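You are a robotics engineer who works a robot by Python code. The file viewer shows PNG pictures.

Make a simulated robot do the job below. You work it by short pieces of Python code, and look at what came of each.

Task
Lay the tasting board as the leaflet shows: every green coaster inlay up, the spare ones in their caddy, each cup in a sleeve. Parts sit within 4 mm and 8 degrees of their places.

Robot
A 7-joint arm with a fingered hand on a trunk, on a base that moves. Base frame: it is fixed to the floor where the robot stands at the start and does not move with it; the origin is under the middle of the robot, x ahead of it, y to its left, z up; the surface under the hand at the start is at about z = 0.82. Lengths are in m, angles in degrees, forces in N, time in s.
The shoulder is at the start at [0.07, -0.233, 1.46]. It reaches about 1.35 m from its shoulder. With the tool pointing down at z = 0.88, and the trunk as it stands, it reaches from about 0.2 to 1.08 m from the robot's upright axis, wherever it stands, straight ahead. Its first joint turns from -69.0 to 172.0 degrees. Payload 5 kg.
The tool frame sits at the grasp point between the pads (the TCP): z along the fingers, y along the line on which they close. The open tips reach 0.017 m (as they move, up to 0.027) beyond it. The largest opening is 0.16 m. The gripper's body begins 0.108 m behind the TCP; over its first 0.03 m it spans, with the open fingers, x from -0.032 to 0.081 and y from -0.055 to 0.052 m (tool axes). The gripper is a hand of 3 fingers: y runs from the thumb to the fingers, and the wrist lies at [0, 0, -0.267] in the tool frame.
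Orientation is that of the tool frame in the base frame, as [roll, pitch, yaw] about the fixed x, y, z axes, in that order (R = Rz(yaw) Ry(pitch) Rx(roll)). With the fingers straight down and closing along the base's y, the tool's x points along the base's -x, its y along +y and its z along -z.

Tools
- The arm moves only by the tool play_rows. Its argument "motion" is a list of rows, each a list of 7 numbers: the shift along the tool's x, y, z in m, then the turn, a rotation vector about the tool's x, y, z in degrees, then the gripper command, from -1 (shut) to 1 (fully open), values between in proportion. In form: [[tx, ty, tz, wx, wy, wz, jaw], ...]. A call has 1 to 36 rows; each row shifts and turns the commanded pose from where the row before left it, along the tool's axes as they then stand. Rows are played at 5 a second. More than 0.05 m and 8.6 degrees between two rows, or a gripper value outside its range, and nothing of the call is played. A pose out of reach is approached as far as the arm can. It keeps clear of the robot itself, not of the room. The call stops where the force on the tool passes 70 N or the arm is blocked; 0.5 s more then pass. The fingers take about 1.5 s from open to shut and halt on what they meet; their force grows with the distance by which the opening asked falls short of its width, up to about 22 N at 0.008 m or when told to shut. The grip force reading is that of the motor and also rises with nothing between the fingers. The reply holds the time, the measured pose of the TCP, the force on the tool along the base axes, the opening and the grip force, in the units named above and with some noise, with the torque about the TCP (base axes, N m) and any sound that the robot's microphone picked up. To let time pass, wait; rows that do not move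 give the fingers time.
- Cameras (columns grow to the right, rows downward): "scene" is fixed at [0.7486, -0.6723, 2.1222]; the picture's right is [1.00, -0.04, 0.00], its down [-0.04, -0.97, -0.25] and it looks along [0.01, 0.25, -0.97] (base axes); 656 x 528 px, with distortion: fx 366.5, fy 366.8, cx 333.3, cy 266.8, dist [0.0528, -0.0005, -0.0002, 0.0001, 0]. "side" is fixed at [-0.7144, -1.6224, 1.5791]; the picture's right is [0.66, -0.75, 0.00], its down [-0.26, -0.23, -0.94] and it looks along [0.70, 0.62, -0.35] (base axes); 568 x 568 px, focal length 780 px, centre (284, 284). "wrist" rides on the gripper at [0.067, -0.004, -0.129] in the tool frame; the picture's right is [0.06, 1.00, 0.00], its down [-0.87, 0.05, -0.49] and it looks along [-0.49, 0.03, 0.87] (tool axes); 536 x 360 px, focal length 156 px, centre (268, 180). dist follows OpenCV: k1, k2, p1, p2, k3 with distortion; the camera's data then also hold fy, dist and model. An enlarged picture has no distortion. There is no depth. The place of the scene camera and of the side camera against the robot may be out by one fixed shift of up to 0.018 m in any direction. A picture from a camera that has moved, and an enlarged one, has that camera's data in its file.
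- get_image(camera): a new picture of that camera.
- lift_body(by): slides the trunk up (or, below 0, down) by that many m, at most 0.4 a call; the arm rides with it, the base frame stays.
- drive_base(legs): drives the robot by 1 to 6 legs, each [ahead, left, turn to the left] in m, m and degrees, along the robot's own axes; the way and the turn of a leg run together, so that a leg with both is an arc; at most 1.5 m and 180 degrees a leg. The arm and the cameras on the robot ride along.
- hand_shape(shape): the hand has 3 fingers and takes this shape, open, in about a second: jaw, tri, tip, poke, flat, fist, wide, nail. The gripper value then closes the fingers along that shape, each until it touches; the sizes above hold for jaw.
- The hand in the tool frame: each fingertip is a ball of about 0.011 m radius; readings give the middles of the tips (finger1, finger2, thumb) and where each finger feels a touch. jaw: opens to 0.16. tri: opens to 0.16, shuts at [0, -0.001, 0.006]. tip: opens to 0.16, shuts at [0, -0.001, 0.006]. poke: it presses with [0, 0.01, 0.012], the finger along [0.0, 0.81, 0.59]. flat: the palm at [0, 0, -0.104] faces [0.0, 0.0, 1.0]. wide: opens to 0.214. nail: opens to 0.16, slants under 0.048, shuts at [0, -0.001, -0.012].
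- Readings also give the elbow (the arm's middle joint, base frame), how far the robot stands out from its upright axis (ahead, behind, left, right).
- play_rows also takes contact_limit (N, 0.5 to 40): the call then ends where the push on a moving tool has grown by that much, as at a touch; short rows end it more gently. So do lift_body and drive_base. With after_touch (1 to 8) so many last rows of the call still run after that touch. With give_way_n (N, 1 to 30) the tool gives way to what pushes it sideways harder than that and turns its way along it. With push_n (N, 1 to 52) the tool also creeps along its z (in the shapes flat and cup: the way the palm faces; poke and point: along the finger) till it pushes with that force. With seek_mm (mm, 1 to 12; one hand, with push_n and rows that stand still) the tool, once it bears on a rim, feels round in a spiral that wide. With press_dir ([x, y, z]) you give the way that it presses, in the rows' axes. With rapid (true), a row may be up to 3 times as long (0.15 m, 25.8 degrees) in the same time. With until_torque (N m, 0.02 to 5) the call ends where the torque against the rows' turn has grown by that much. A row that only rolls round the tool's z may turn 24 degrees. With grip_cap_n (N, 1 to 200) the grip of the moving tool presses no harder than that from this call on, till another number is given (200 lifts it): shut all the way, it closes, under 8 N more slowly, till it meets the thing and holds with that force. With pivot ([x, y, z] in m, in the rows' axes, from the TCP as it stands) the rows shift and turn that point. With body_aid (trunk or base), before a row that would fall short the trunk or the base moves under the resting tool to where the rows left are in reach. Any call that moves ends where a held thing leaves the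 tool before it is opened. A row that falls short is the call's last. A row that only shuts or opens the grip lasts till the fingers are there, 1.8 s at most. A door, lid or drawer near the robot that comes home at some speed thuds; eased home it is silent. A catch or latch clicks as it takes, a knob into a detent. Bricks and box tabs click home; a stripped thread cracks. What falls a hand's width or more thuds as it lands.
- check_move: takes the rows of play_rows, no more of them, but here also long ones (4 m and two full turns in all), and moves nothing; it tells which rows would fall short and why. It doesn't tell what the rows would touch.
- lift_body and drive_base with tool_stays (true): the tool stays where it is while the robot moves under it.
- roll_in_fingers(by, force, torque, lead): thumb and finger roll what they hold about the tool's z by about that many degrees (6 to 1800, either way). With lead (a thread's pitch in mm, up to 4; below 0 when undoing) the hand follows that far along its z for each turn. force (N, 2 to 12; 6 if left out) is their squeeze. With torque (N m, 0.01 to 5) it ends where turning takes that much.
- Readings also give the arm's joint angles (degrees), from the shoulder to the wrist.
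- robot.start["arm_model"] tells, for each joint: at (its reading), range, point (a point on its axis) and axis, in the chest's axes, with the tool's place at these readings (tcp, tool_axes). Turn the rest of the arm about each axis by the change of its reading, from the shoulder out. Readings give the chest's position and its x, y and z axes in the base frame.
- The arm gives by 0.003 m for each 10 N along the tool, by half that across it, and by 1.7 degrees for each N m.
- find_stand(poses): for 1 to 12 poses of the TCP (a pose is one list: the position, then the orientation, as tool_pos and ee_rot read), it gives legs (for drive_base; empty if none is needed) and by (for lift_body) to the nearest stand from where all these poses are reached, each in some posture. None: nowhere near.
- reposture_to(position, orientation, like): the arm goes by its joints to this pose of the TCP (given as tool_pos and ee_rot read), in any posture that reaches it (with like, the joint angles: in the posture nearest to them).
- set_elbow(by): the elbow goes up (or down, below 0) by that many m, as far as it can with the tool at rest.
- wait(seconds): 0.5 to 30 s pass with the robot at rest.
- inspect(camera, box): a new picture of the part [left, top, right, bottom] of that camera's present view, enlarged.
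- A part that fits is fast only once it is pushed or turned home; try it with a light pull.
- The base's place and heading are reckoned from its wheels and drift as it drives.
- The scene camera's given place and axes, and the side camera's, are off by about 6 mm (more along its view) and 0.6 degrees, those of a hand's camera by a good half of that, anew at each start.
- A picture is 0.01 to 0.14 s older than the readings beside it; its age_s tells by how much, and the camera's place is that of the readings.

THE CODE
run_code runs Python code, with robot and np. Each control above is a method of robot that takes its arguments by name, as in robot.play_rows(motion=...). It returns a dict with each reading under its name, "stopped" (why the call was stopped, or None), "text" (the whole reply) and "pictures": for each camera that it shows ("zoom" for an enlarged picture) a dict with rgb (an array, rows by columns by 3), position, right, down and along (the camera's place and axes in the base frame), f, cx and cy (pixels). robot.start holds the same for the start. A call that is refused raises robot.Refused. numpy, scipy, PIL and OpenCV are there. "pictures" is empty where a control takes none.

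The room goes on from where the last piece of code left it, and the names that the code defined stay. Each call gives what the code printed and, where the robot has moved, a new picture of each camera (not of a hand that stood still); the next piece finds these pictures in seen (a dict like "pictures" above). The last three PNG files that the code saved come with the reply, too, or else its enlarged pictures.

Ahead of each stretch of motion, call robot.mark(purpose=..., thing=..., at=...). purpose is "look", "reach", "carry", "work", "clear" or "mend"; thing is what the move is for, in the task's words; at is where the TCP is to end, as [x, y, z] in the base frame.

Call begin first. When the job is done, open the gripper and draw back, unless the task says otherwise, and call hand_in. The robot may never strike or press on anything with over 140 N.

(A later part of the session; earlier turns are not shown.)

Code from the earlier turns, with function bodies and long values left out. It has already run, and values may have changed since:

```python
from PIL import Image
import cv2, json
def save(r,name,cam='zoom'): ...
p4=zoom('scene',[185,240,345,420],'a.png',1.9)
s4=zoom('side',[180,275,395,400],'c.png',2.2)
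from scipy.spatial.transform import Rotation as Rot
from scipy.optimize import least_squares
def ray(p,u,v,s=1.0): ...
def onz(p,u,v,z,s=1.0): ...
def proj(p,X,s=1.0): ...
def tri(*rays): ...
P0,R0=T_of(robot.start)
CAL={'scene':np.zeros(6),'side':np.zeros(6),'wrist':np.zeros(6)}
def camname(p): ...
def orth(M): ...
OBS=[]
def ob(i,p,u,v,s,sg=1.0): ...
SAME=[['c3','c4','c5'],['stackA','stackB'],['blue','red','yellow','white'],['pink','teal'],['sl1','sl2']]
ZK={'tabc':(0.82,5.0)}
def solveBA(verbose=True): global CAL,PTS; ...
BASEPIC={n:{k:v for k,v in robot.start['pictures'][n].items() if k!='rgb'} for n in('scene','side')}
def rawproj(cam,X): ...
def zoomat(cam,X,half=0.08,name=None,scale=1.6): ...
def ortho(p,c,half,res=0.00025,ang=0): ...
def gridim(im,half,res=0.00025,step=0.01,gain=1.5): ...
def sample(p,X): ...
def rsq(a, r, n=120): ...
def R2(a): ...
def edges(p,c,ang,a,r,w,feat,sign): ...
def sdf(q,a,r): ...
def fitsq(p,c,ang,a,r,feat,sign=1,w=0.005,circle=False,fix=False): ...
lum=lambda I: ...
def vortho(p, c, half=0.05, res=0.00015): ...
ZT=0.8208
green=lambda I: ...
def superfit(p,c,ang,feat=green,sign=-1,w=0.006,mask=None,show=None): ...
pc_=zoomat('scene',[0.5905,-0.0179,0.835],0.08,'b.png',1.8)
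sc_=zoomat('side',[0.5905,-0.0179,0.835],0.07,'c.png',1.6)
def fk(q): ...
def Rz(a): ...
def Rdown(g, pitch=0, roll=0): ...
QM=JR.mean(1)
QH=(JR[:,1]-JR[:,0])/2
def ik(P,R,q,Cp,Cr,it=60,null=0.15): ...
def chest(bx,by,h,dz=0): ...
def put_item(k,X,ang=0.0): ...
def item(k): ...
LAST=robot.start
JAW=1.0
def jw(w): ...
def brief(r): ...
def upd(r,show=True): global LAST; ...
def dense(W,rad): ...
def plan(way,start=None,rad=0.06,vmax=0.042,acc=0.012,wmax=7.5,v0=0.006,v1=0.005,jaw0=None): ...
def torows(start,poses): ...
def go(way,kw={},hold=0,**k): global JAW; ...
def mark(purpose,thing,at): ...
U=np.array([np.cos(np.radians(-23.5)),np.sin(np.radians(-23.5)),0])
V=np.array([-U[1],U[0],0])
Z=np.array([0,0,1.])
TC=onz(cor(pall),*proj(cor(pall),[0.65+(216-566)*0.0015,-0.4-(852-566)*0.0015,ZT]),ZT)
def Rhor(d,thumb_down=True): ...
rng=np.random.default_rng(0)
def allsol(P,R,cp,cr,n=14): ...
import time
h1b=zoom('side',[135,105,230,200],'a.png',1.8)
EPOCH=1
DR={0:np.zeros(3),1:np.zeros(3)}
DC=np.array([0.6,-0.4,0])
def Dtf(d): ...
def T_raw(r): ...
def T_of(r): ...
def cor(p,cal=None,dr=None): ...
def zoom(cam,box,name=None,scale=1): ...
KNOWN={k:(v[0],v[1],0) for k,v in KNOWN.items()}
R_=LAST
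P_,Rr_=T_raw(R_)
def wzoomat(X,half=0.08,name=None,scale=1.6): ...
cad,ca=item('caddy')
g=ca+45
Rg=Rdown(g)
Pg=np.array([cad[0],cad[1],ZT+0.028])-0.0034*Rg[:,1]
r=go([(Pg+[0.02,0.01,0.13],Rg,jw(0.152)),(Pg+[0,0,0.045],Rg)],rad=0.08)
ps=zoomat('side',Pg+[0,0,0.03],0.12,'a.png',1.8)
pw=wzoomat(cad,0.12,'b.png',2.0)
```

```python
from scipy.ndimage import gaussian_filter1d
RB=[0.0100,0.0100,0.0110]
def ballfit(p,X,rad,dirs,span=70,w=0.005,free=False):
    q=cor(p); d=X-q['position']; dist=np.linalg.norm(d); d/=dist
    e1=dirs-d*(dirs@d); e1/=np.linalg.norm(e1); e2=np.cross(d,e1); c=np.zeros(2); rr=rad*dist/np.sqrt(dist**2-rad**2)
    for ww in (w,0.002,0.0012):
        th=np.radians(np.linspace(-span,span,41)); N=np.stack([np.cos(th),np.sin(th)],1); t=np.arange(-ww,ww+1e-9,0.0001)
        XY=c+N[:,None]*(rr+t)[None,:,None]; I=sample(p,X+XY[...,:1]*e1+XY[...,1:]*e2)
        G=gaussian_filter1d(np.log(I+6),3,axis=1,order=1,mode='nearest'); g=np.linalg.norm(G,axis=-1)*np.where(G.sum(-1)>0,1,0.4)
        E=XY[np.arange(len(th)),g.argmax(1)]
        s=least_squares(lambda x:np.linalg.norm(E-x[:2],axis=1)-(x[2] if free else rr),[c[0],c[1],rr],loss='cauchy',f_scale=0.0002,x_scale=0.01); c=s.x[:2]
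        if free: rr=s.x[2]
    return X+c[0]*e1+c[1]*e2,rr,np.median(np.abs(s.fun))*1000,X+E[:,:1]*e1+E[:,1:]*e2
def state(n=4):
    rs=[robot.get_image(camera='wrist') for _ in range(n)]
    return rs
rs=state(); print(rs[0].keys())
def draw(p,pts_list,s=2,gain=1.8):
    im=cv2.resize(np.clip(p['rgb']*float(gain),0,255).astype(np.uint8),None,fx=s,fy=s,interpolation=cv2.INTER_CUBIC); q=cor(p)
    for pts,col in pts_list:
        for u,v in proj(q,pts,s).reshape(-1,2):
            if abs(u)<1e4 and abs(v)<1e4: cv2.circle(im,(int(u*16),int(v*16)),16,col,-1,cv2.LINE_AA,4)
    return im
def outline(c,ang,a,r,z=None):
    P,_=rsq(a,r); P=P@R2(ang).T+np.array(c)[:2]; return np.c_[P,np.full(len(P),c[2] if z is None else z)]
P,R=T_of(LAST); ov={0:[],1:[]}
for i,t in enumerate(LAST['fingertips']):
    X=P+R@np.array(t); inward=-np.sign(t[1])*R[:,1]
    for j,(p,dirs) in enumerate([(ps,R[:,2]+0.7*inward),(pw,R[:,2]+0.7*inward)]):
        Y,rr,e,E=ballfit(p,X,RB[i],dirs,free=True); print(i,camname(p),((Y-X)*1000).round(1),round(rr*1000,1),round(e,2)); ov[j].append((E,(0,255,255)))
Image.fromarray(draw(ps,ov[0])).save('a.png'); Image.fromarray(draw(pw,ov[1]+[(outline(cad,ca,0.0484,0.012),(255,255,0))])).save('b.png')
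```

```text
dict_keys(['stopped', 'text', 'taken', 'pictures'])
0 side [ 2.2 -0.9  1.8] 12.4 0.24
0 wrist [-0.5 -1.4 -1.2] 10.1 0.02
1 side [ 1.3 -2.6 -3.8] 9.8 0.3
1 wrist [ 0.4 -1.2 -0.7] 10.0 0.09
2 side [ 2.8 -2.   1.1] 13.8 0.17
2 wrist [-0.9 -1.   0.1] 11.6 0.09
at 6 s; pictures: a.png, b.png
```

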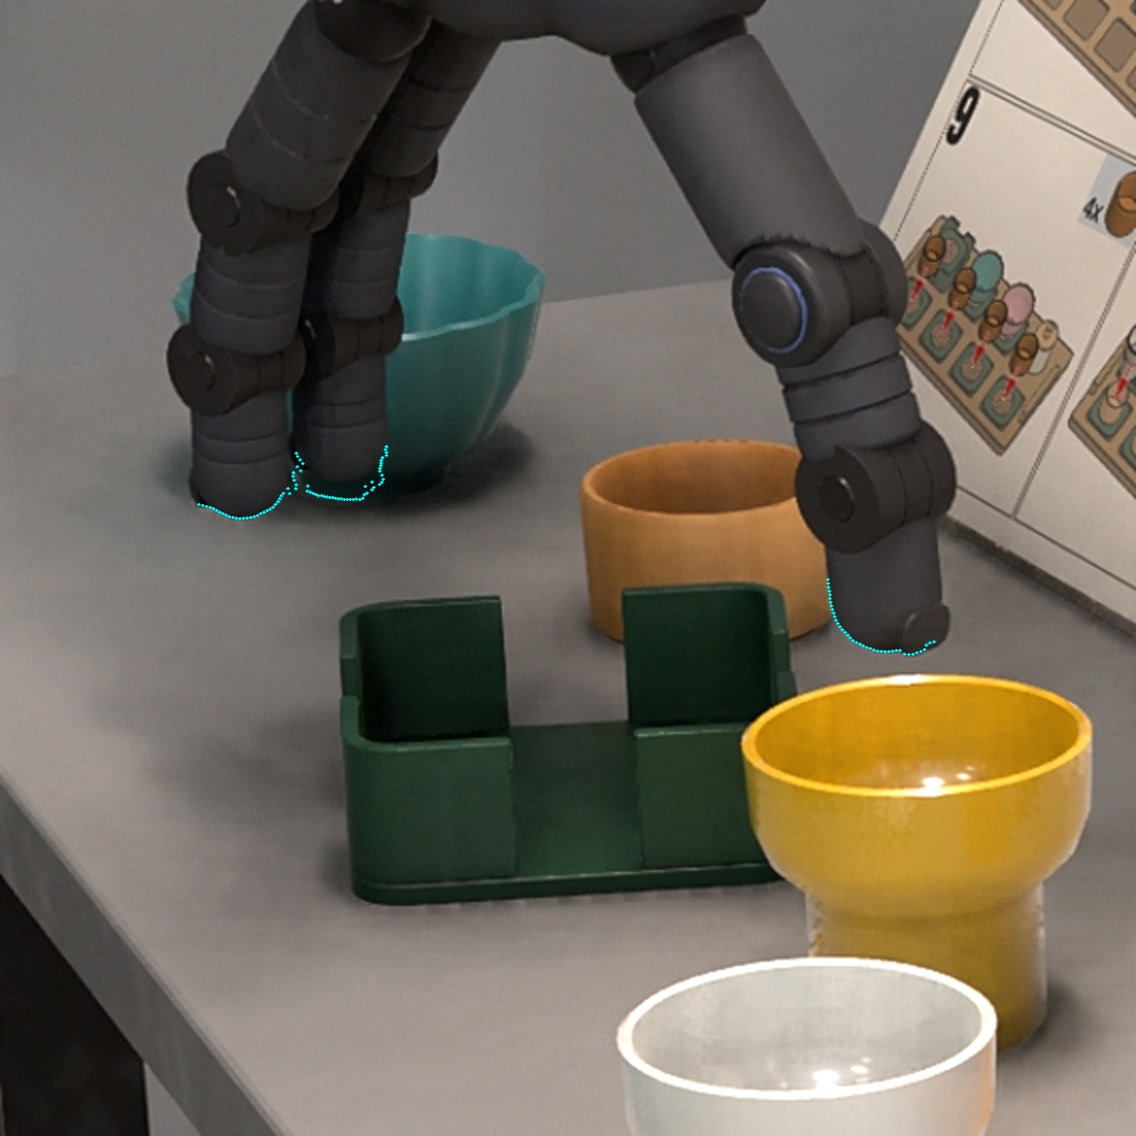

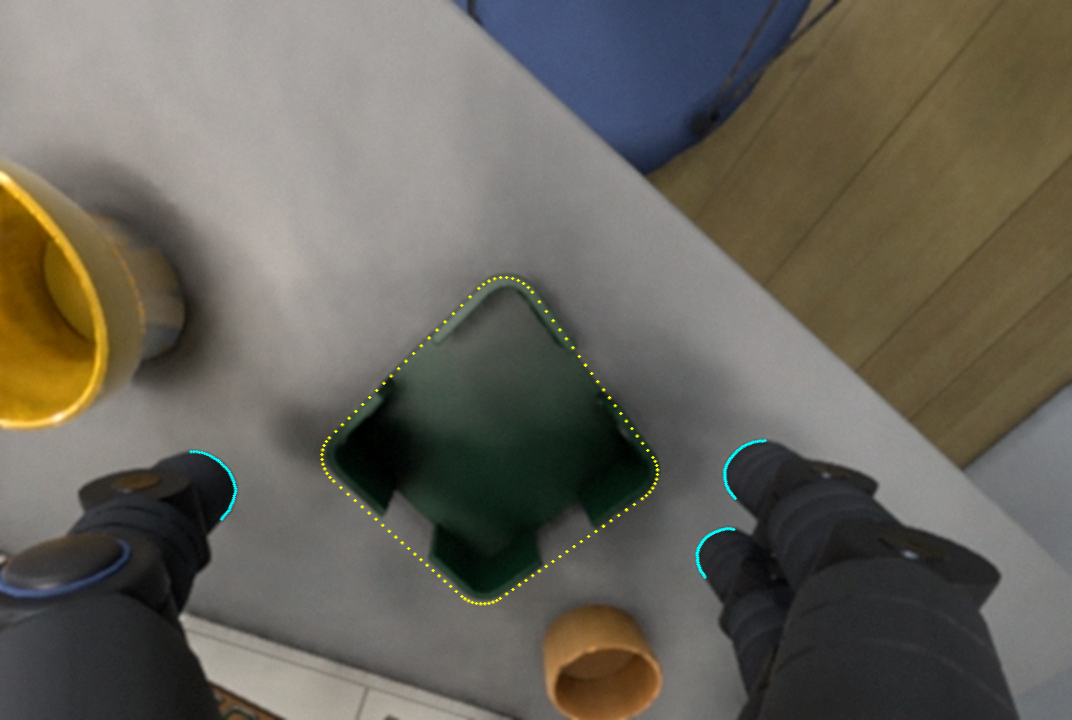

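```python
def solveBA(verbose=True,show=()):
    global CAL,PTS,DR,ZT
    ids=sorted({o[0] for o in OBS}); eps=[e for e in DR if e>0]; ne=len(eps); n0=21+3*ne
    X0=[]
    for i in ids:
        if i in PTS: X0.append(PTS[i])
        elif i in KNOWN: X0.append(KNOWN[i][0])
        else:
            rs=[ray(cor(o[1]),o[2],o[3],o[4]) for o in OBS if o[0]==i]
            X0.append(tri(*rs)[0] if len(rs)>1 else rs[0][0]+rs[0][1]*(0.83-rs[0][0][2])/rs[0][1][2])
    def unpack(x):
        dr={0:np.zeros(3)}; dr.update({e:x[21+3*k:24+3*k] for k,e in enumerate(eps)})
        return {'scene':x[:6],'side':x[6:12],'wrist':x[12:18]},x[18:21],dr,dict(zip(ids,x[n0:].reshape(-1,3)))
    Ms={n:orth(np.array([BASEPIC[n][k] for k in('right','down','along')])) for n in('scene','side')}
    keys_=[(tuple(o[1]['position']),tuple(o[1]['along'])) for o in OBS]; memo={}
    def res(x,rep=False):
        cal,sh,dr,P=unpack(x); r=[]; hk=x[:n0].tobytes()
        if hk not in memo:
            if len(memo)>3: memo.clear()
            memo[hk]={}
        cache=memo[hk]
        for o,key in zip(OBS,keys_):
            if key not in cache: cache[key]=cor(o[1],cal,dr)
            q=cache[key]; Y=P[o[0]]-q['position']; z=Y@q['along']; p=o[1]
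            e=np.array([Y@q['right']-z*((o[2]+.5)/o[4]-.5-p['cx'])/p['f'],Y@q['down']-z*((o[3]+.5)/o[4]-.5-p['cy'])/p['f']])*1000
            if rep and np.abs(e).max()>1.0: print('  res',o[0],camname(o[1]),e.round(1))
            r+=list(e/o[5])
        DD={e:Dtf(dr[e]) for e in dr}
        for i,(X,sg,ep) in KNOWN.items():
            if i in P:
                A,t=DD[ep]; d=(P[i]-A@X-t)*1000; r+=list(d/sg)
                if rep and np.abs(d).max()>1.0: print('  known',i,d.round(1))
        for g in SAME:
            z=np.array([P[i][2] for i in g if i in P]); r+=list((z-z.mean())*1000/0.3)
        for i,(z,sg) in ZK.items(): r.append((P[i][2]-z)*1000/sg)
        for n in('scene','side'):
            r+=list((cal[n][:3]-Ms[n]@sh)/np.array([0.005,0.005,0.009])); r+=list(cal[n][3:]/np.radians(0.5))
        r+=list(sh/0.01); r+=list(cal['wrist'][:3]/0.003); r+=list(cal['wrist'][3:]/np.radians(0.35))
        for e in eps: r+=list((dr[e]-dr[e-1])/np.array([0.006,0.006,np.radians(0.5)]))
        return np.array(r)
    x0=np.r_[CAL['scene'],CAL['side'],CAL['wrist'],np.zeros(3),np.ravel([DR[e] for e in eps]),np.ravel(X0)]
    s=least_squares(res,x0,x_scale=0.01,loss='soft_l1',f_scale=2.0,max_nfev=12)
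    CAL,sh,DR,P=unpack(s.x); PTS.update(P); ZT=np.mean([PTS[k][2] for k in('c3','c4','c5')])-0.007
    if verbose:
        res(s.x,True); print('cost',round(s.cost,1),'ZT',round(ZT,4),'drift',{e:(DR[e][:2]*1000).round(1).tolist()+[round(np.degrees(DR[e][2]),2)] for e in eps})
        for n in CAL: print('  ',n,(CAL[n][:3]*1000).round(1),np.degrees(CAL[n][3:]).round(2))
        for k in show: print('  ',k,item(k))
def tipobs(tag,side=None,wrist=None,sidepx={},which=(0,1,2)):
    Pr,Rr=T_raw(LAST); P,R=T_of(LAST)
    for i in which:
        t=np.array(LAST['fingertips'][i]); n='tip%d_%s'%(i,tag); X=P+R@t; used=False
        if wrist is not None:
            Y,rr,e,E=ballfit(wrist,X,[0.010,0.010,0.0115][i],R[:,2]-0.7*np.sign(t[1])*R[:,1])
            if e<0.3: ob(n,wrist,*proj(cor(wrist),Y),1,0.5); used=True
        if i in sidepx: ob(n,side,*sidepx[i],0.8); used=True
        if used: KNOWN[n]=(Pr+Rr@t,0.7,EPOCH)
tipobs('2',ps,pw,{0:(216,422,1.8),2:(796,537,1.8)})
for n,a,b,w in [('cadE1',(703,180),(386,229),(594,523)),('cadE2',(829,270),(558,218),(539,561))]:
    ob(n,pc_,*a,1.8,0.5); ob(n,sc_,*b,1.6,0.5); ob(n,pw,*w,2.0,1.0)
for n,a,w in [('cadE3',(864,520),(433,554)),('cadE4',(761,645),(385,511))]:
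    ob(n,pc_,*a,1.8,0.5); ob(n,pw,*w,2.0,1.0)
SAME.append(['cadE1','cadE2','cadE3','cadE4'])
t0=time.time(); solveBA(show=('caddy','B1')); print(time.time()-t0, T_of(LAST)[0])
```

```text
res teal wrist [-0.2  1.1]
cost 11.8 ZT 0.8201 drift {1: [1.0, -1.2, np.float64(-0.06)]}
   scene [  0.2 -11.8  -5.2] [0.41 0.33 0.22]
   side [-2.5  0.2  3.5] [0.03 0.47 0.11]
   wrist [ 0.3  4.3 -1. ] [-0.17  0.04 -0.04]
   caddy (array([ 0.594 , -0.0196,  0.8559]), np.float64(50.97723338688927))
   B1 (array([ 0.6735, -0.4077,  0.8379]), np.float64(-25.05408350220585))
2.669978380203247 [ 0.5958 -0.025   0.8946]
at 6 s; pictures: none, as the robot has not moved
```

```python
def brief(r):
    keys=['time_s','tool_pos','ee_rot','contact_force','torque','grip_width','finger_force','fingertips','joint angles','elbow']
    print(' | '.join('%s %s'%(k,r[k]) for k in keys if k in r))
    known=set(robot.start.keys())|{'pictures',"joints allow a turn about the tool's z of"}
    ex={k:v for k,v in r.items() if k not in known}
    if r.get('stopped') or ex: print('   >>',r.get('stopped'),ex)
def grip(j=-1,cap=10,n=1,**kw):
    global JAW
    r=robot.play_rows(motion=[[0,0,0,0,0,0,j]]*n,grip_cap_n=cap,**kw); JAW=j; return upd(r)
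cad,ca=item('caddy'); Rg=Rdown(ca+45); Pg=np.array([cad[0],cad[1],ZT+0.028])-0.0034*Rg[:,1]
mark('reach','caddy',Pg)
r=go([(Pg,Rg)])
r=grip(-1,10)
ps=zoomat('side',Pg+[0,0,0.01],0.11,'a.png',1.4)
```

```text
time_s 7.6 | tool_pos [0.5926, -0.0216, 0.8475] | ee_rot [-179.9, 0.1, -174.1] | contact_force [0.3, -0.2, -0.1] | torque [0.0, -0.03, 0.0] | grip_width 0.1495 | finger_force 0.1 | fingertips [[0.0151, 0.0871, 0.0057], [-0.0149, 0.0872, 0.0066], [0.0, -0.0886, 0.004]] | joint angles [84.9, 41.7, -125.2, 131.0, -61.6, -27.6, 90.9] | elbow [0.7315, -0.3744, 1.4007]
   rows 4 err mm [-0.4  0.2 -0.6] deg [-0.09 -0.11 -0.13]
time_s 9.6 | tool_pos [0.5926, -0.0216, 0.8476] | ee_rot [-180.0, 0.1, -174.0] | contact_force [0.0, 0.9, 1.1] | torque [0.02, -0.01, -0.02] | grip_width 0.1144 | finger_force 10.0 | fingertips [[0.015, 0.0658, 0.006], [-0.0156, 0.0674, 0.0058], [0.0001, -0.0718, 0.0053]] | joint angles [84.9, 41.8, -125.2, 131.0, -61.6, -27.6, 90.8] | elbow [0.7315, -0.3744, 1.4007]
   >> None {'mean force': [0.06, 0.1, 0.3], 'touch': [[0.0083, 0.0604, 0.0058], [-0.0085, 0.0607, 0.0069], [0.0008, -0.064, 0.0016]]}
at 10 s; pictures: scene, wrist, side, a.png
```

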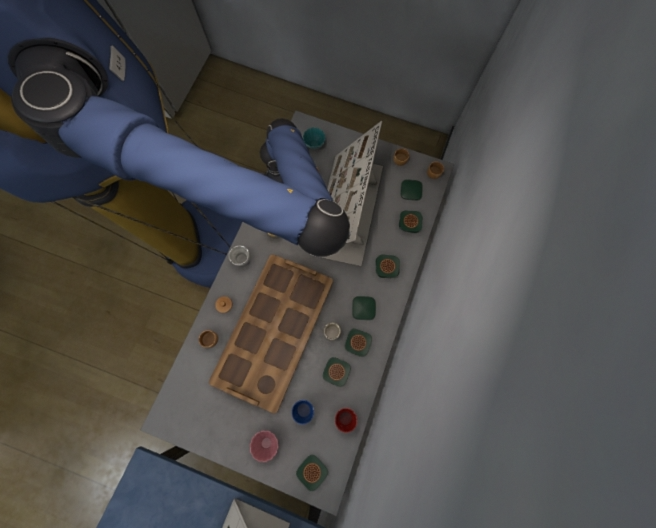

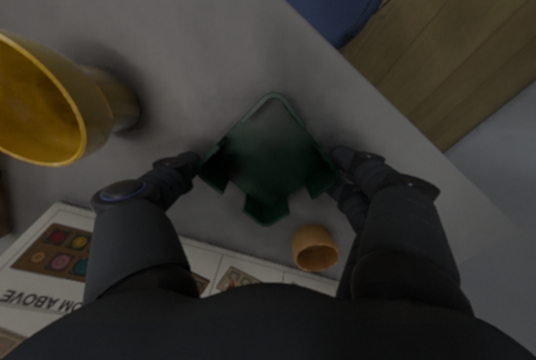

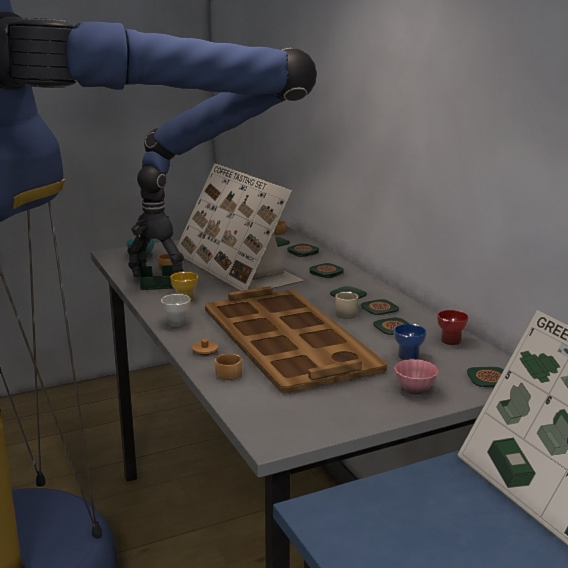

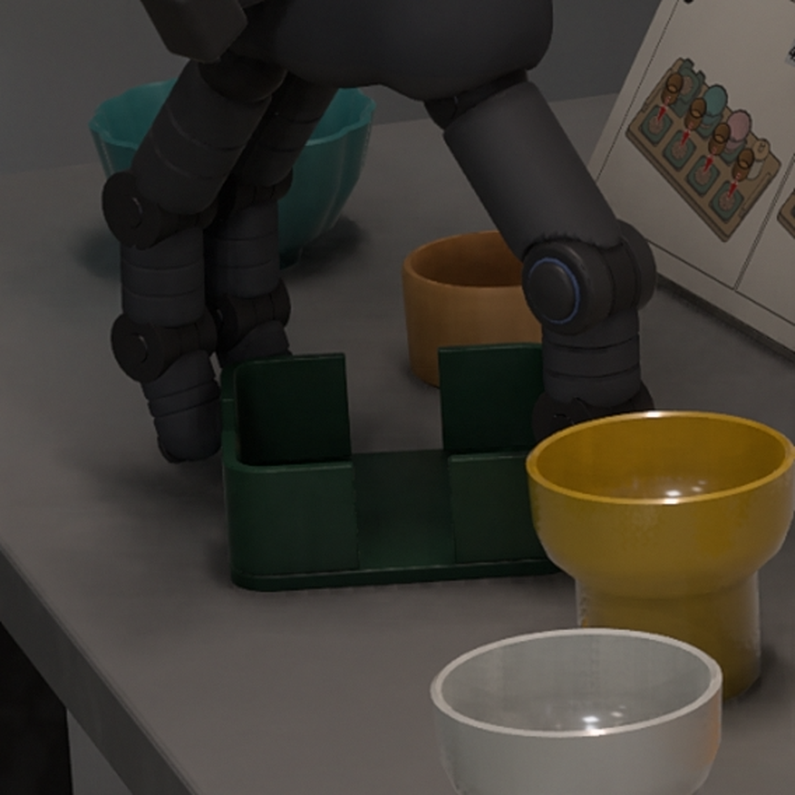

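```python
LBL,LBR,LTL,LTR=[PTS[k].copy() for k in('leafBL','leafBR','leafTL','leafTR')]
def d_leaf(X):
    a=LBL-LBR; b=LTR-LBR; la,lb=np.linalg.norm(a),np.linalg.norm(b); a/=la; b/=lb
    Y=X-LBR; s=np.clip(Y@a,0,la); t=np.clip(Y@b,0,lb); d1=np.linalg.norm(Y-s[:,None]*a-t[:,None]*b,axis=1)-0.004
    b2=PTS['standc']-(LBR+0.62*lb*b); o2=LBR+0.62*lb*b; b2=b2-a*(b2@a); l2=np.linalg.norm(b2); b2/=l2
    Y=X-o2; s=np.clip(Y@a,0.04,la-0.04); t=np.clip(Y@b2,0,l2); d2=np.linalg.norm(Y-s[:,None]*a-t[:,None]*b2,axis=1)
    return np.minimum(d1,d2)
def d_cyl(X,c,r,top):
    dr=np.linalg.norm(X[:,:2]-c[:2],axis=1)-r; dz=X[:,2]-top
    return np.where((dr>0)&(dz>0),np.hypot(dr,dz),np.maximum(dr,dz))
OBST={k:(item(k)[0],r_) for k,r_ in dict(white=.0355,blue=.0355,yellow=.0355,red=.0355,pink=.044,teal=.044,jar=.028,sl1=.0285,sl2=.0285,sl3=.0285,sl4=.0285).items()}
OBST['lid']=(item('lidknob')[0]+[0,0,0.017],0.029)
def handsph(w):
    b=w/2+0.011; S=[(0.015,b,0.006,.0105),(-0.015,b,0.006,.0105),(0,-b,0.005,.0115)]
    k1=0.8*b+0.022; k2=0.45*b+0.048
    S+=[(0.016,k1,-0.021,.015),(-0.016,k1,-0.021,.015),(0,-k1,-0.021,.017),(0.016,k2,-0.052,.017),(-0.016,k2,-0.052,.017),(0,-k2,-0.052,.02)]
    S+=[(0,0.04,-0.095,.035),(0,-0.04,-0.095,.025),(0,0.02,-0.135,.042),(0,-0.02,-0.135,.042),(0.067,-0.004,-0.131,.022),(-0.035,0,-0.155,.018),(0,0,-0.19,.036),(0,0,-0.23,.04),(0,0,-0.267,.045)]
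    return np.array(S)
def clearance(way,skip=(),held=None,w=None,arm=True,**k):
    st,poses=plan(way,vmax=0.02,wmax=5,**k); out={}; q=np.array(LAST['joint angles']); cp=np.array(LAST['chest position']); cr=orth(np.array(LAST['chest axes']).T); worst=0
    for n,(P,R,j) in enumerate(poses):
        S=handsph(w if w is not None else (j+1)*0.08)
        if held is not None: S=np.vstack([S,held])
        X=S[:,:3]@R.T+P; r=S[:,3]
        if arm:
            q,e,pts=ik(P,R,q,cp,cr,it=9,null=0.03); worst=max(worst,e)
            A=np.vstack([np.linspace(pts[5],pts[4],3),np.linspace(pts[4],pts[3],8)]); X=np.vstack([X,A]); r=np.r_[r,np.full(len(A),0.055)]
        D={'leaf':d_leaf(X),'wall':(np.array([1.2627,0.085,0])-X)@U+0.015}
        for kk,(c,rr) in OBST.items():
            if kk not in skip: D[kk]=d_cyl(X,c,rr,c[2])
        for kk,d in D.items():
            m=(d-r).min()
            if kk not in out or m<out[kk][0]: out[kk]=(m,n)
    print('   clearance:',{kk:(int(v[0]*1000),v[1]) for kk,v in out.items() if v[0]<0.05},'of',len(poses),'ik err',round(worst,3),'q end',q.round(0))
    return min(v[0] for v in out.values())
def disc(r,zc,rad=0.008,n=12): 
    a=np.linspace(0,2*np.pi,n,endpoint=False); return np.c_[(r-rad)*np.cos(a),(r-rad)*np.sin(a),np.full(n,zc),np.full(n,rad)]
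P,R=T_of(LAST)
inh=R.T@(np.array([cad[0],cad[1],ZT])-P); print('caddy bottom centre in the hand',inh)
ca_in=ca-np.degrees(np.arctan2(R[1,1],R[0,1]))
Image.fromarray(draw(ps,[(outline(cad,ca,0.0484,0.014),(255,255,0)),(outline(cad,ca,0.0484,0.014,ZT),(0,255,255))])).save('a.png')
B1,ba=item('B1'); Rp=Rdown(ba-ca_in); print('g',ba-ca_in)
Pp=np.array([B1[0],B1[1],B1[2]-0.003])-Rp@inh
way=[(P+[0,0,0.095],R),([0.60,-0.27,P[2]+0.095],Rdown(45)),(Pp+[0,0,0.075],Rp),(Pp+[0,0,0.018],Rp)]
clearance(way,held=disc(0.064,0.02),w=0.12)
```

```text
caddy bottom centre in the hand [-0.0003  0.0032  0.0275]
g 19.912072839670934
   clearance: {'leaf': (34, 19), 'yellow': (29, 0), 'sl2': (42, 0)} of 27 ik err 0.0 q end [  88.   89. -119.  118.  -62.  -14.  110.]
at 10 s; pictures: a.png
```

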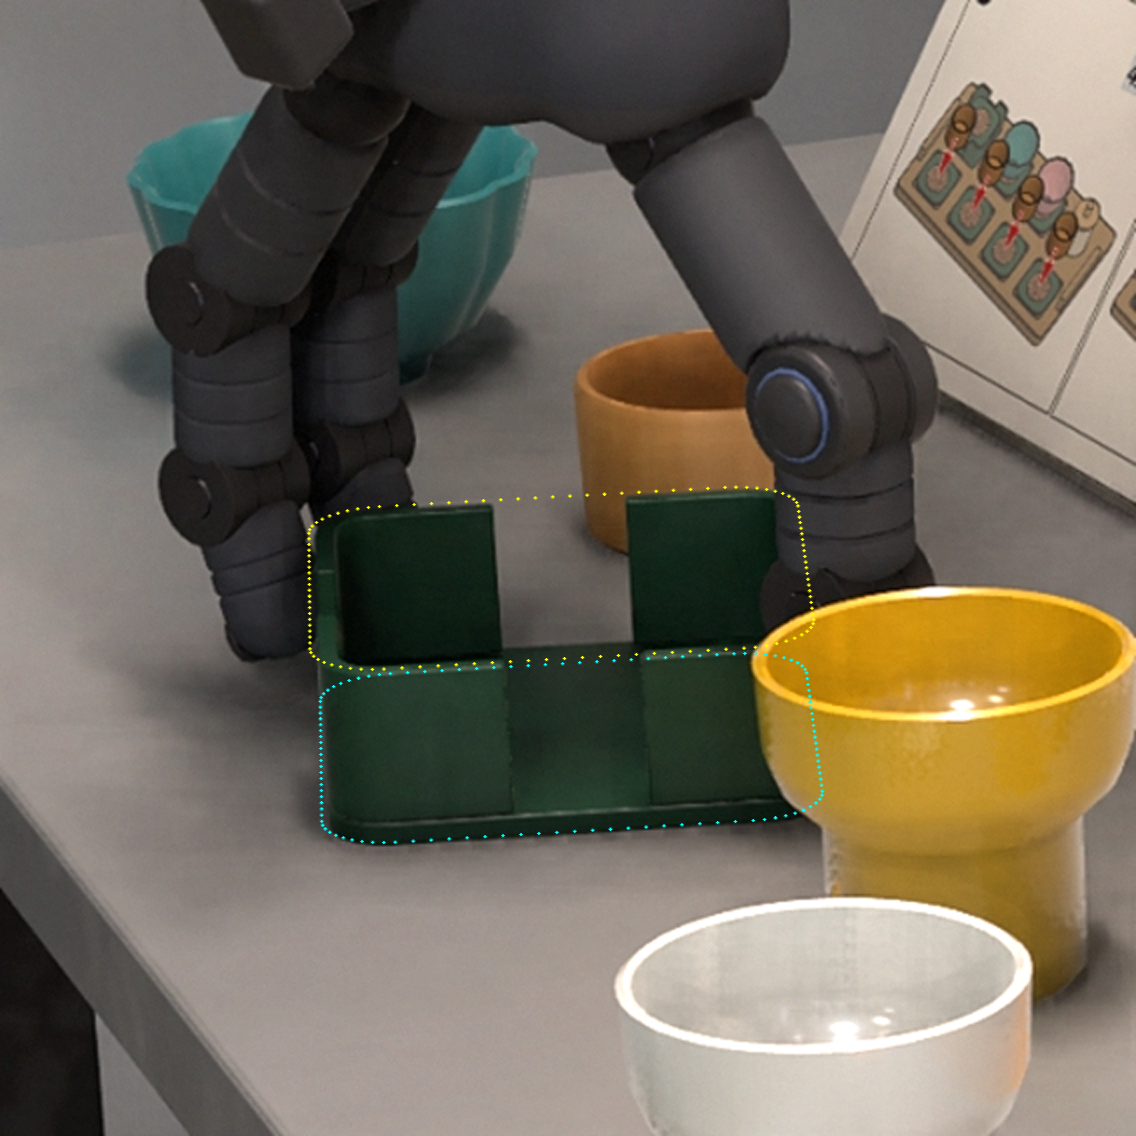

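```python
inh[1]=0.0018
Pp=np.array([B1[0],B1[1],B1[2]-0.003])-Rp@inh
way=[(P+[0,0,0.095],R),([0.595,-0.29,P[2]+0.095],Rdown(45)),(Pp+[0,0,0.065],Rp),(Pp+[0,0,0.012],Rp)]
mark('carry','caddy',Pp)
r=go(way)
ps=zoomat('side',B1+[0,0,0.02],0.10); pw=wzoomat(B1,0.15); pt=zoomat('scene',B1,0.11)
P,R=T_of(LAST); cb=P+R@inh; an=np.degrees(np.arctan2(R[1,1],R[0,1]))+ca_in
ol=[(outline(cb,an,0.0484,0.014,cb[2]+0.0357),(255,255,0)),(outline(cb,an,0.0484,0.014),(0,255,255))]+[(outline(item(k)[0],ba,0.0507 if k=='B1' else 0.0436,0.0097),(255,0,255)) for k in('B1','F1','F2','B2')]
Image.fromarray(draw(ps,ol)).save('a.png');Image.fromarray(draw(pw,ol)).save('b.png');Image.fromarray(draw(pt,ol,1.5)).save('c.png')
```

```text
time_s 13.2 | tool_pos [0.669, -0.4087, 0.8717] | ee_rot [-179.7, -0.3, 110.1] | contact_force [-0.2, 0.2, -0.9] | torque [0.0, 0.0, 0.04] | grip_width 0.1141 | finger_force 9.6 | fingertips [[0.015, 0.0658, 0.006], [-0.0151, 0.0656, 0.007], [0.0001, -0.0718, 0.0053]] | joint angles [91.7, 88.5, -123.3, 118.3, -61.7, -14.4, 109.6] | elbow [0.4046, -0.6703, 1.4399]
   >> None {'touch': [[0.0093, 0.0599, 0.0056], [-0.0089, 0.0608, 0.0053], [0.0008, -0.0638, 0.0024]]}
   rows 16 err mm [-1.7 -2.  -2.7] deg [0.18 0.38 0.13]
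at 13 s; pictures: scene, wrist, side, a.png, b.png, c.png
```

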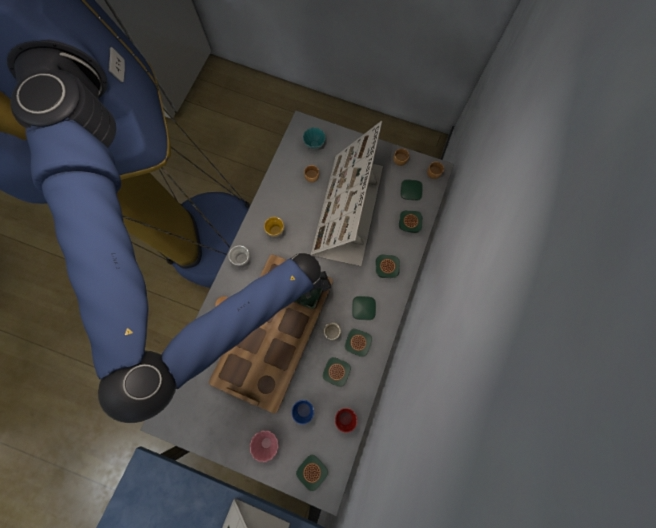

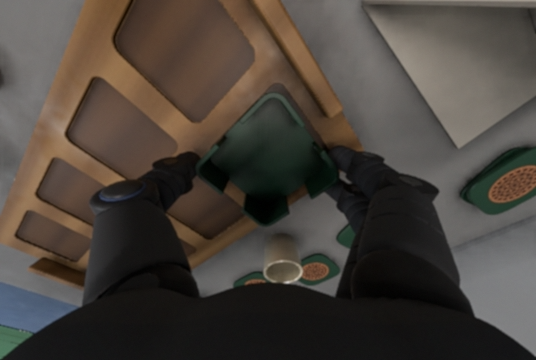

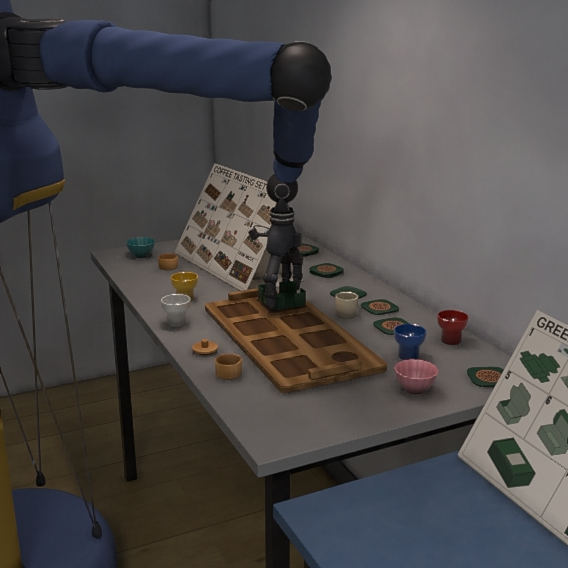

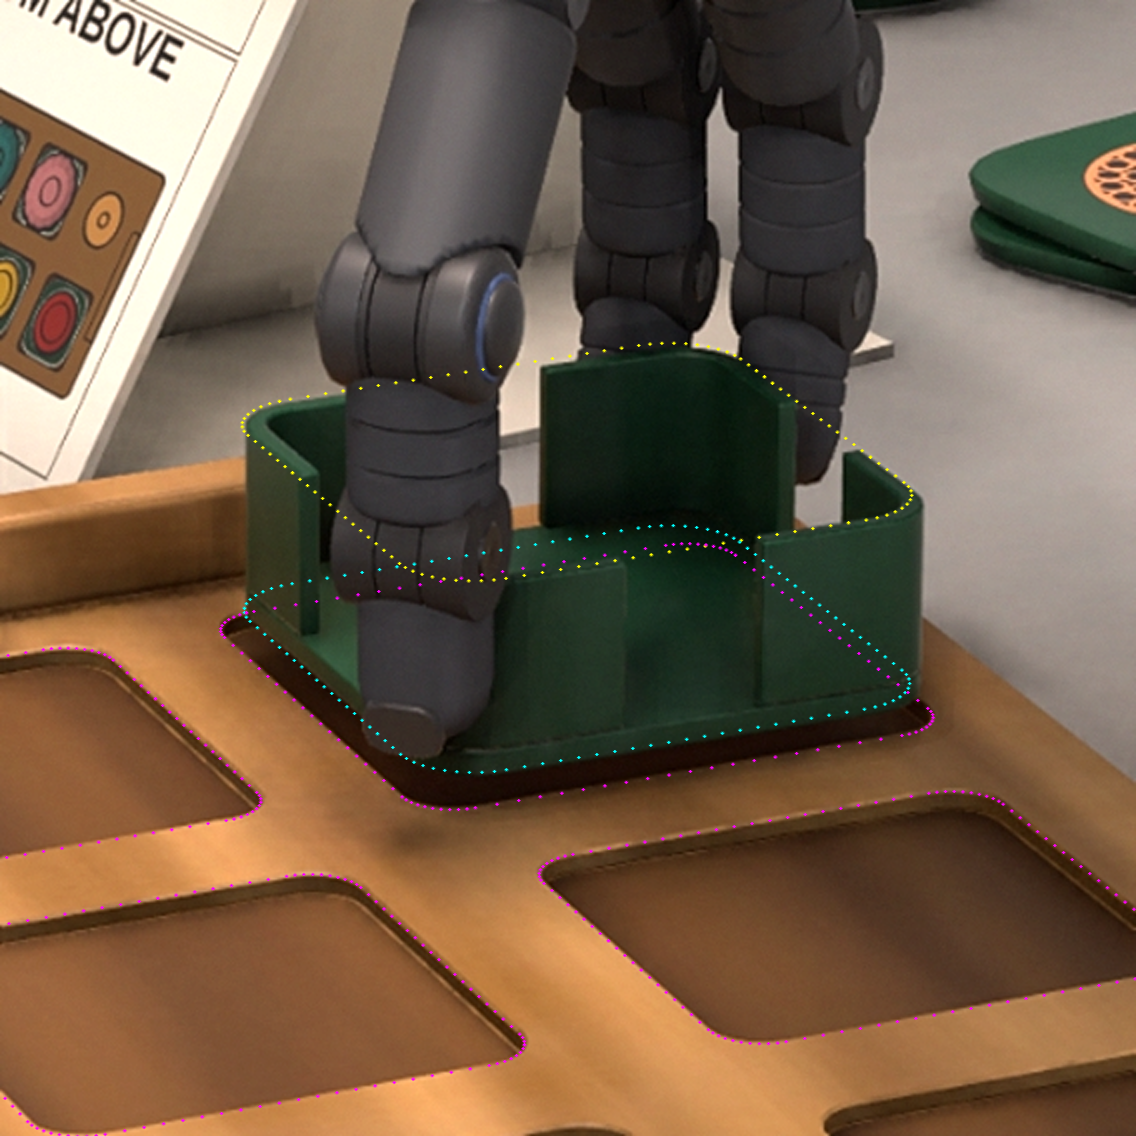

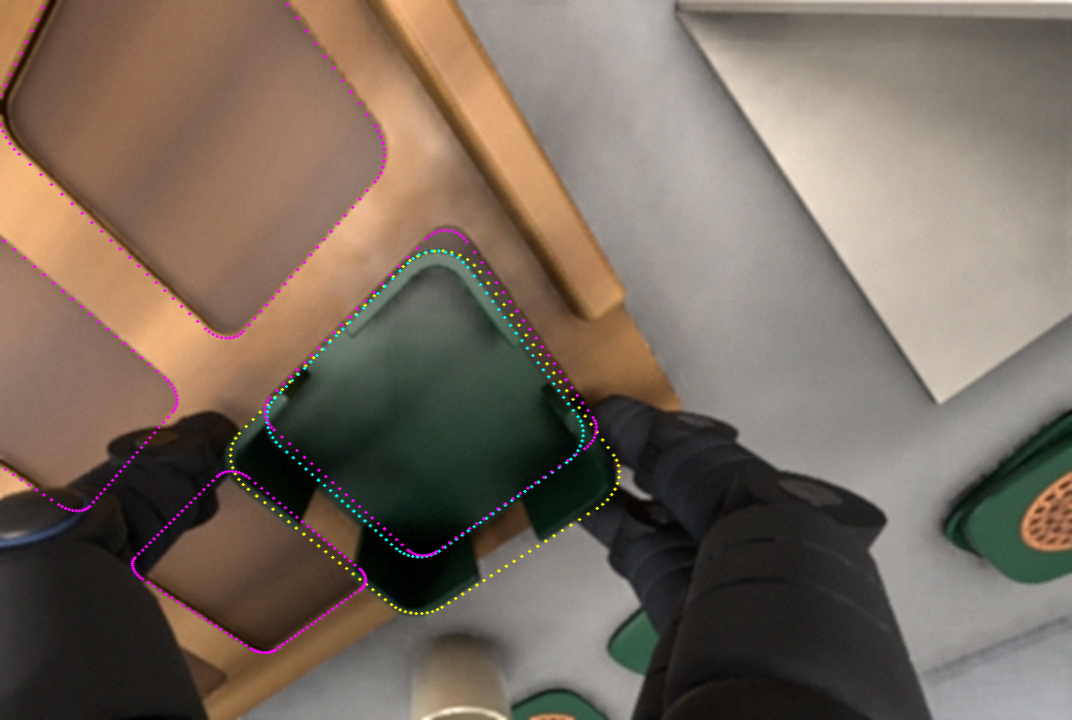

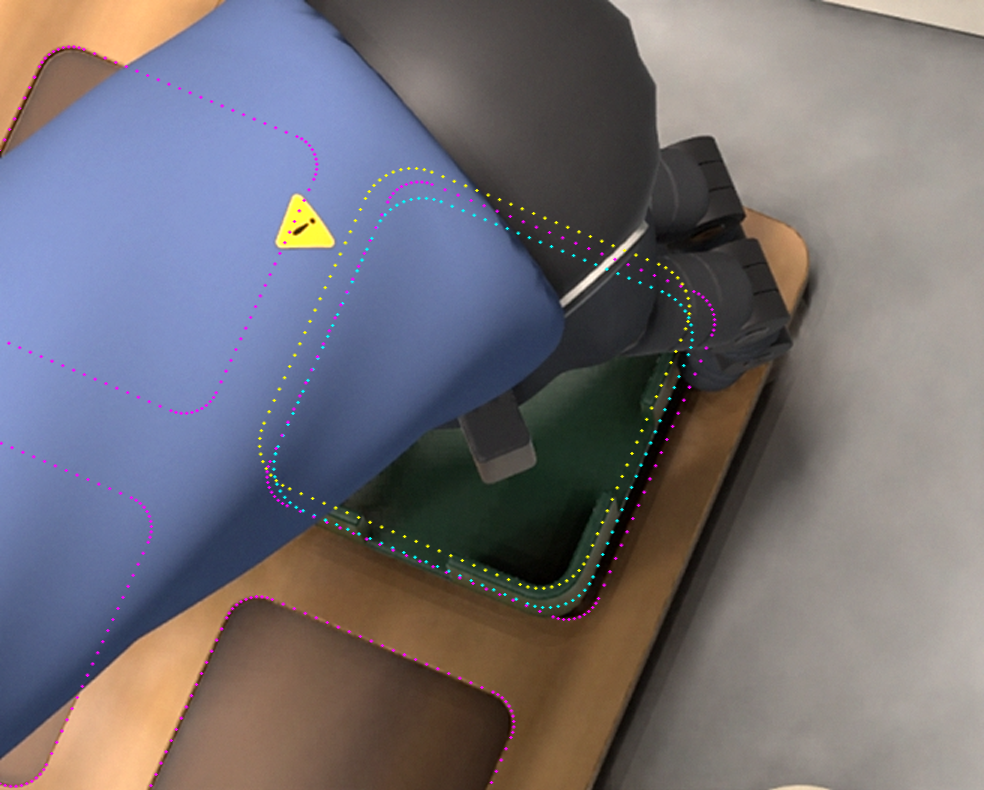

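```python
def pkfit(p,k,w=0.003):
    c,a=item(k); return fitsq(p,c,a,{'B1':0.0507,'B4':0.0296}.get(k,0.0436),0.0097,lum,circle=(k=='B4'),w=w,fix=True)
def sceneob(k,sg=0.3):
    if not any(o[0]==k and camname(o[1])=='scene' for o in OBS):
        c=item(k)[0]; ob(k,p4,*proj(cor(p4),c),1,sg); PTS[k]=c
for k in ('F1','F2','F3','B1','B2','B3'):
    c,a,_,_,e=pkfit(s4,k); print('side',k,((c-item(k)[0])*1000).round(1),round(a,1),round(e,2)); sceneob(k); ob(k,s4,*proj(cor(s4),c),1,0.3)
SAME.append(['F1','F2','F3','B1','B2','B3'])
pwf=zoom('wrist',[0,0,400,270])
for k in ('F1','F2','F3','B2'):
    c,a,_,_,e=pkfit(pwf,k,0.004); print('wrist',k,((c-item(k)[0])*1000).round(1),round(a,1),round(e,2))
    if k in('F1','F2'): ob(k,pwf,*proj(cor(pwf),c),1,0.4)
ob('standc',pw,940,403,2,0.7)
WOFF=R0.T@(np.array(robot.start['pictures']['wrist']['position'])-P0); print(WOFF)
WM=orth(np.array([robot.start['pictures']['wrist'][k] for k in('right','down','along')]))@R0
def pose_now(n=3):
    Ps=[];Rs=[]
    for _ in range(n):
        p=robot.get_image(camera='wrist')['pictures']['wrist']; R=orth(np.array([p['right'],p['down'],p['along']])).T@WM; Ps.append(np.array(p['position'])-R@WOFF); Rs.append(R)
    return np.mean(Ps,0),orth(np.mean(Rs,0))
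Pn,Rn=pose_now(); print(Pn,Rot.from_matrix(Rn).as_euler('xyz',degrees=True),LAST['tool_pos'],LAST['ee_rot'],LAST['chest position'],LAST['chest axes'],LAST['robot x, y, heading'])
solveBA(show=('B1',)); print(PTS['B1'])
```

```text
side F1 [1.1 1.  0. ] -25.1 0.36
side F2 [0.9 0.6 0. ] -25.0 0.33
side F3 [0.9 0.9 0. ] -25.0 0.33
side B1 [0.9 1.4 0. ] -25.0 0.32
side B2 [0.8 1.1 0. ] -24.9 0.32
side B3 [0.8 0.8 0. ] -25.0 0.35
wrist F1 [0.5 1.1 0. ] -25.0 0.11
wrist F2 [-0.1  0.9  0. ] -25.3 0.11
wrist F3 [-0.5  0.7  0. ] -25.3 0.19
wrist B2 [-0.8  0.8  0. ] -25.2 0.3
[ 0.0658 -0.0046 -0.1285]
[ 0.6692 -0.4084  0.8709] [-179.7245   -0.2851  110.028 ] [0.669, -0.4087, 0.8717] [-179.7, -0.3, 110.1] [0.1093, 0.0671, 1.4583] [[0.9727, 0.2321, -0.0021], [-0.2321, 0.9727, 0.0063], [0.0035, -0.0056, 1.0]] [0.1062, 0.0799, 13.2]
  res teal wrist [-0.3  1.1]
cost 13.5 ZT 0.8202 drift {1: [1.2, -1.4, np.float64(-0.03)]}
   scene [  1.3 -13.4  -3.5] [0.37 0.29 0.19]
   side [-1.5  0.1  6.4] [0.04 0.44 0.09]
   wrist [ 0.2  4.6 -0.9] [-0.14  0.08 -0.13]
   B1 (array([ 0.674, -0.407,  0.838]), np.float64(-25.015191632660745))
[ 0.6739 -0.407   0.8386]
at 13 s; pictures: 103_zoom.png
```

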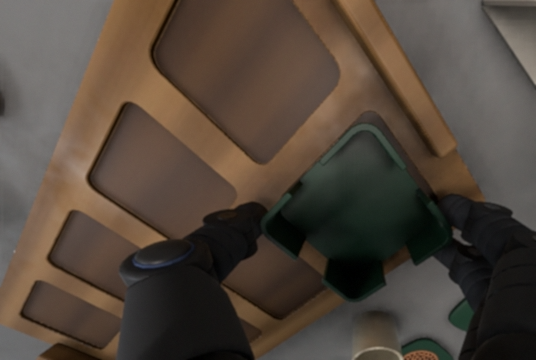

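```python
def crop(p,c,half,s,gain=2.2):
    im=draw(p,[],s,gain); return im[int(c[1]-half):int(c[1]+half),int(c[0]-half):int(c[0]+half)]
P,R=T_of(LAST); cb=P+R@inh; an=np.degrees(np.arctan2(R[1,1],R[0,1]))+ca_in; print(cb,an,item('B1'))
im,_=ortho(pt,[cb[0],cb[1],cb[2]+0.0357],0.07,0.00015,an); im=gridim(im,0.07,0.00015,0.0484,3.0); Image.fromarray(im).save('a.png')
im,_=ortho(pwf,[cb[0],cb[1],cb[2]+0.0357],0.07,0.00015,an); im=gridim(im,0.07,0.00015,0.0484,3.0); Image.fromarray(im).save('b.png')
im,_=ortho(ps,[cb[0],cb[1],cb[2]+0.0357],0.07,0.00015,an); im=gridim(im,0.07,0.00015,0.0484,3.0); Image.fromarray(im).save('c.png')
```

```text
[ 0.6718 -0.4097  0.8442] -24.89201812538718 (array([ 0.674, -0.407,  0.838]), np.float64(-25.015191632660745))
at 13 s; pictures: a.png, b.png, c.png
```

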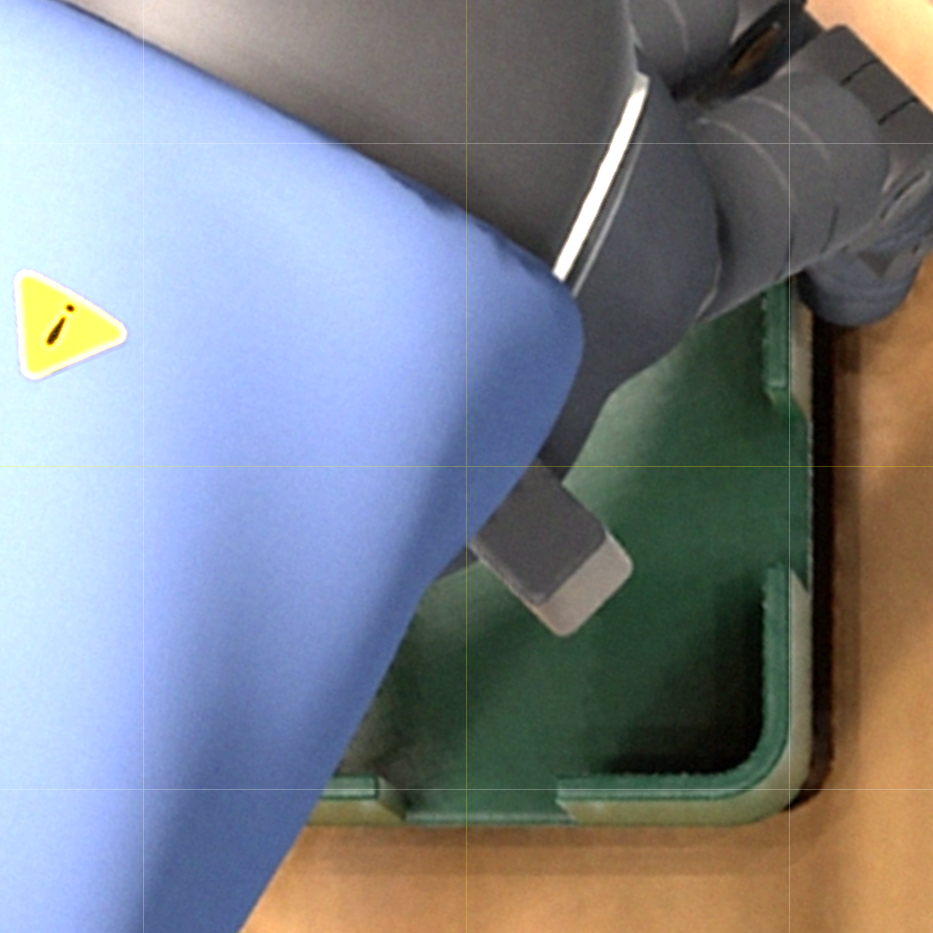

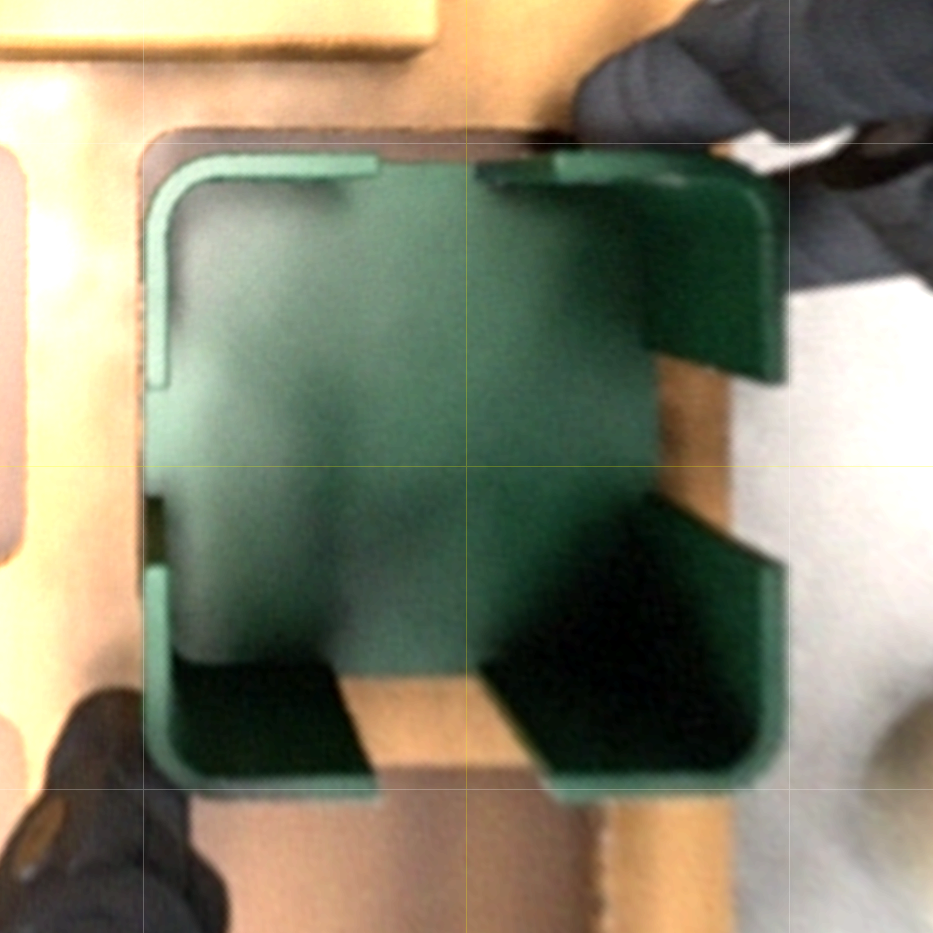

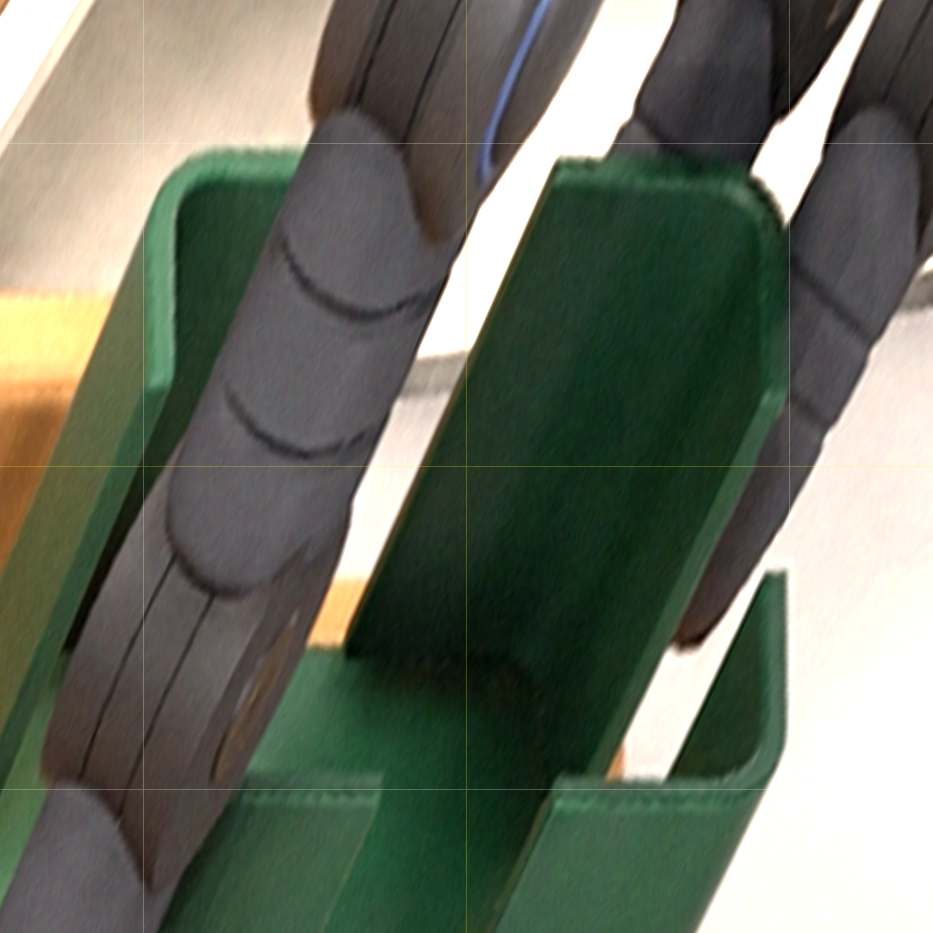

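```python
B1,ba=item('B1'); UB=np.r_[R2(ba)@[1,0],0]; VB=np.r_[R2(ba)@[0,1],0]
cb_true=cb+0.0001*UB-0.0016*VB; d=B1-cb_true; d[2]=0; print(d)
Rp=Rdown(ba-ca_in); Pp=P+d; Pp[2]=P[2]-(cb[2]-(B1[2]-0.003))
mark('carry','caddy',Pp)
r=go([(Pp+[0,0,0.006],Rp),(Pp-[0,0,0.0015],Rp)],kw=dict(contact_limit=3),rad=0.004,vmax=0.004,v0=0.003,v1=0.002)
print(Pp, T_of(LAST)[0])
ps=zoomat('side',B1+[0,0,0.02],0.10,'a.png',1.4)
```

```text
[0.0028 0.0042 0.    ]
time_s 14.7 | tool_pos [0.6709, -0.4014, 0.8619] | ee_rot [179.9, 0.3, 110.1] | contact_force [-0.4, 0.2, -0.9] | torque [0.0, -0.01, 0.0] | grip_width 0.1138 | finger_force 10.6 | fingertips [[0.015, 0.0667, 0.0073], [-0.0151, 0.0656, 0.007], [0.0001, -0.0718, 0.0053]] | joint angles [90.6, 87.3, -123.7, 118.3, -60.2, -15.7, 110.4] | elbow [0.4134, -0.665, 1.4402]
   >> None {'touch': [[0.0092, 0.0601, 0.0066], [-0.0087, 0.0596, 0.0053], [0.001, -0.0642, 0.002]]}
   rows 4 err mm [-0.9  3.1  0.9] deg [-0.25 -0.2   0.12]
[ 0.673  -0.406   0.8625] [ 0.6721 -0.4029  0.8619]
at 15 s; pictures: scene, wrist, side, a.png
```

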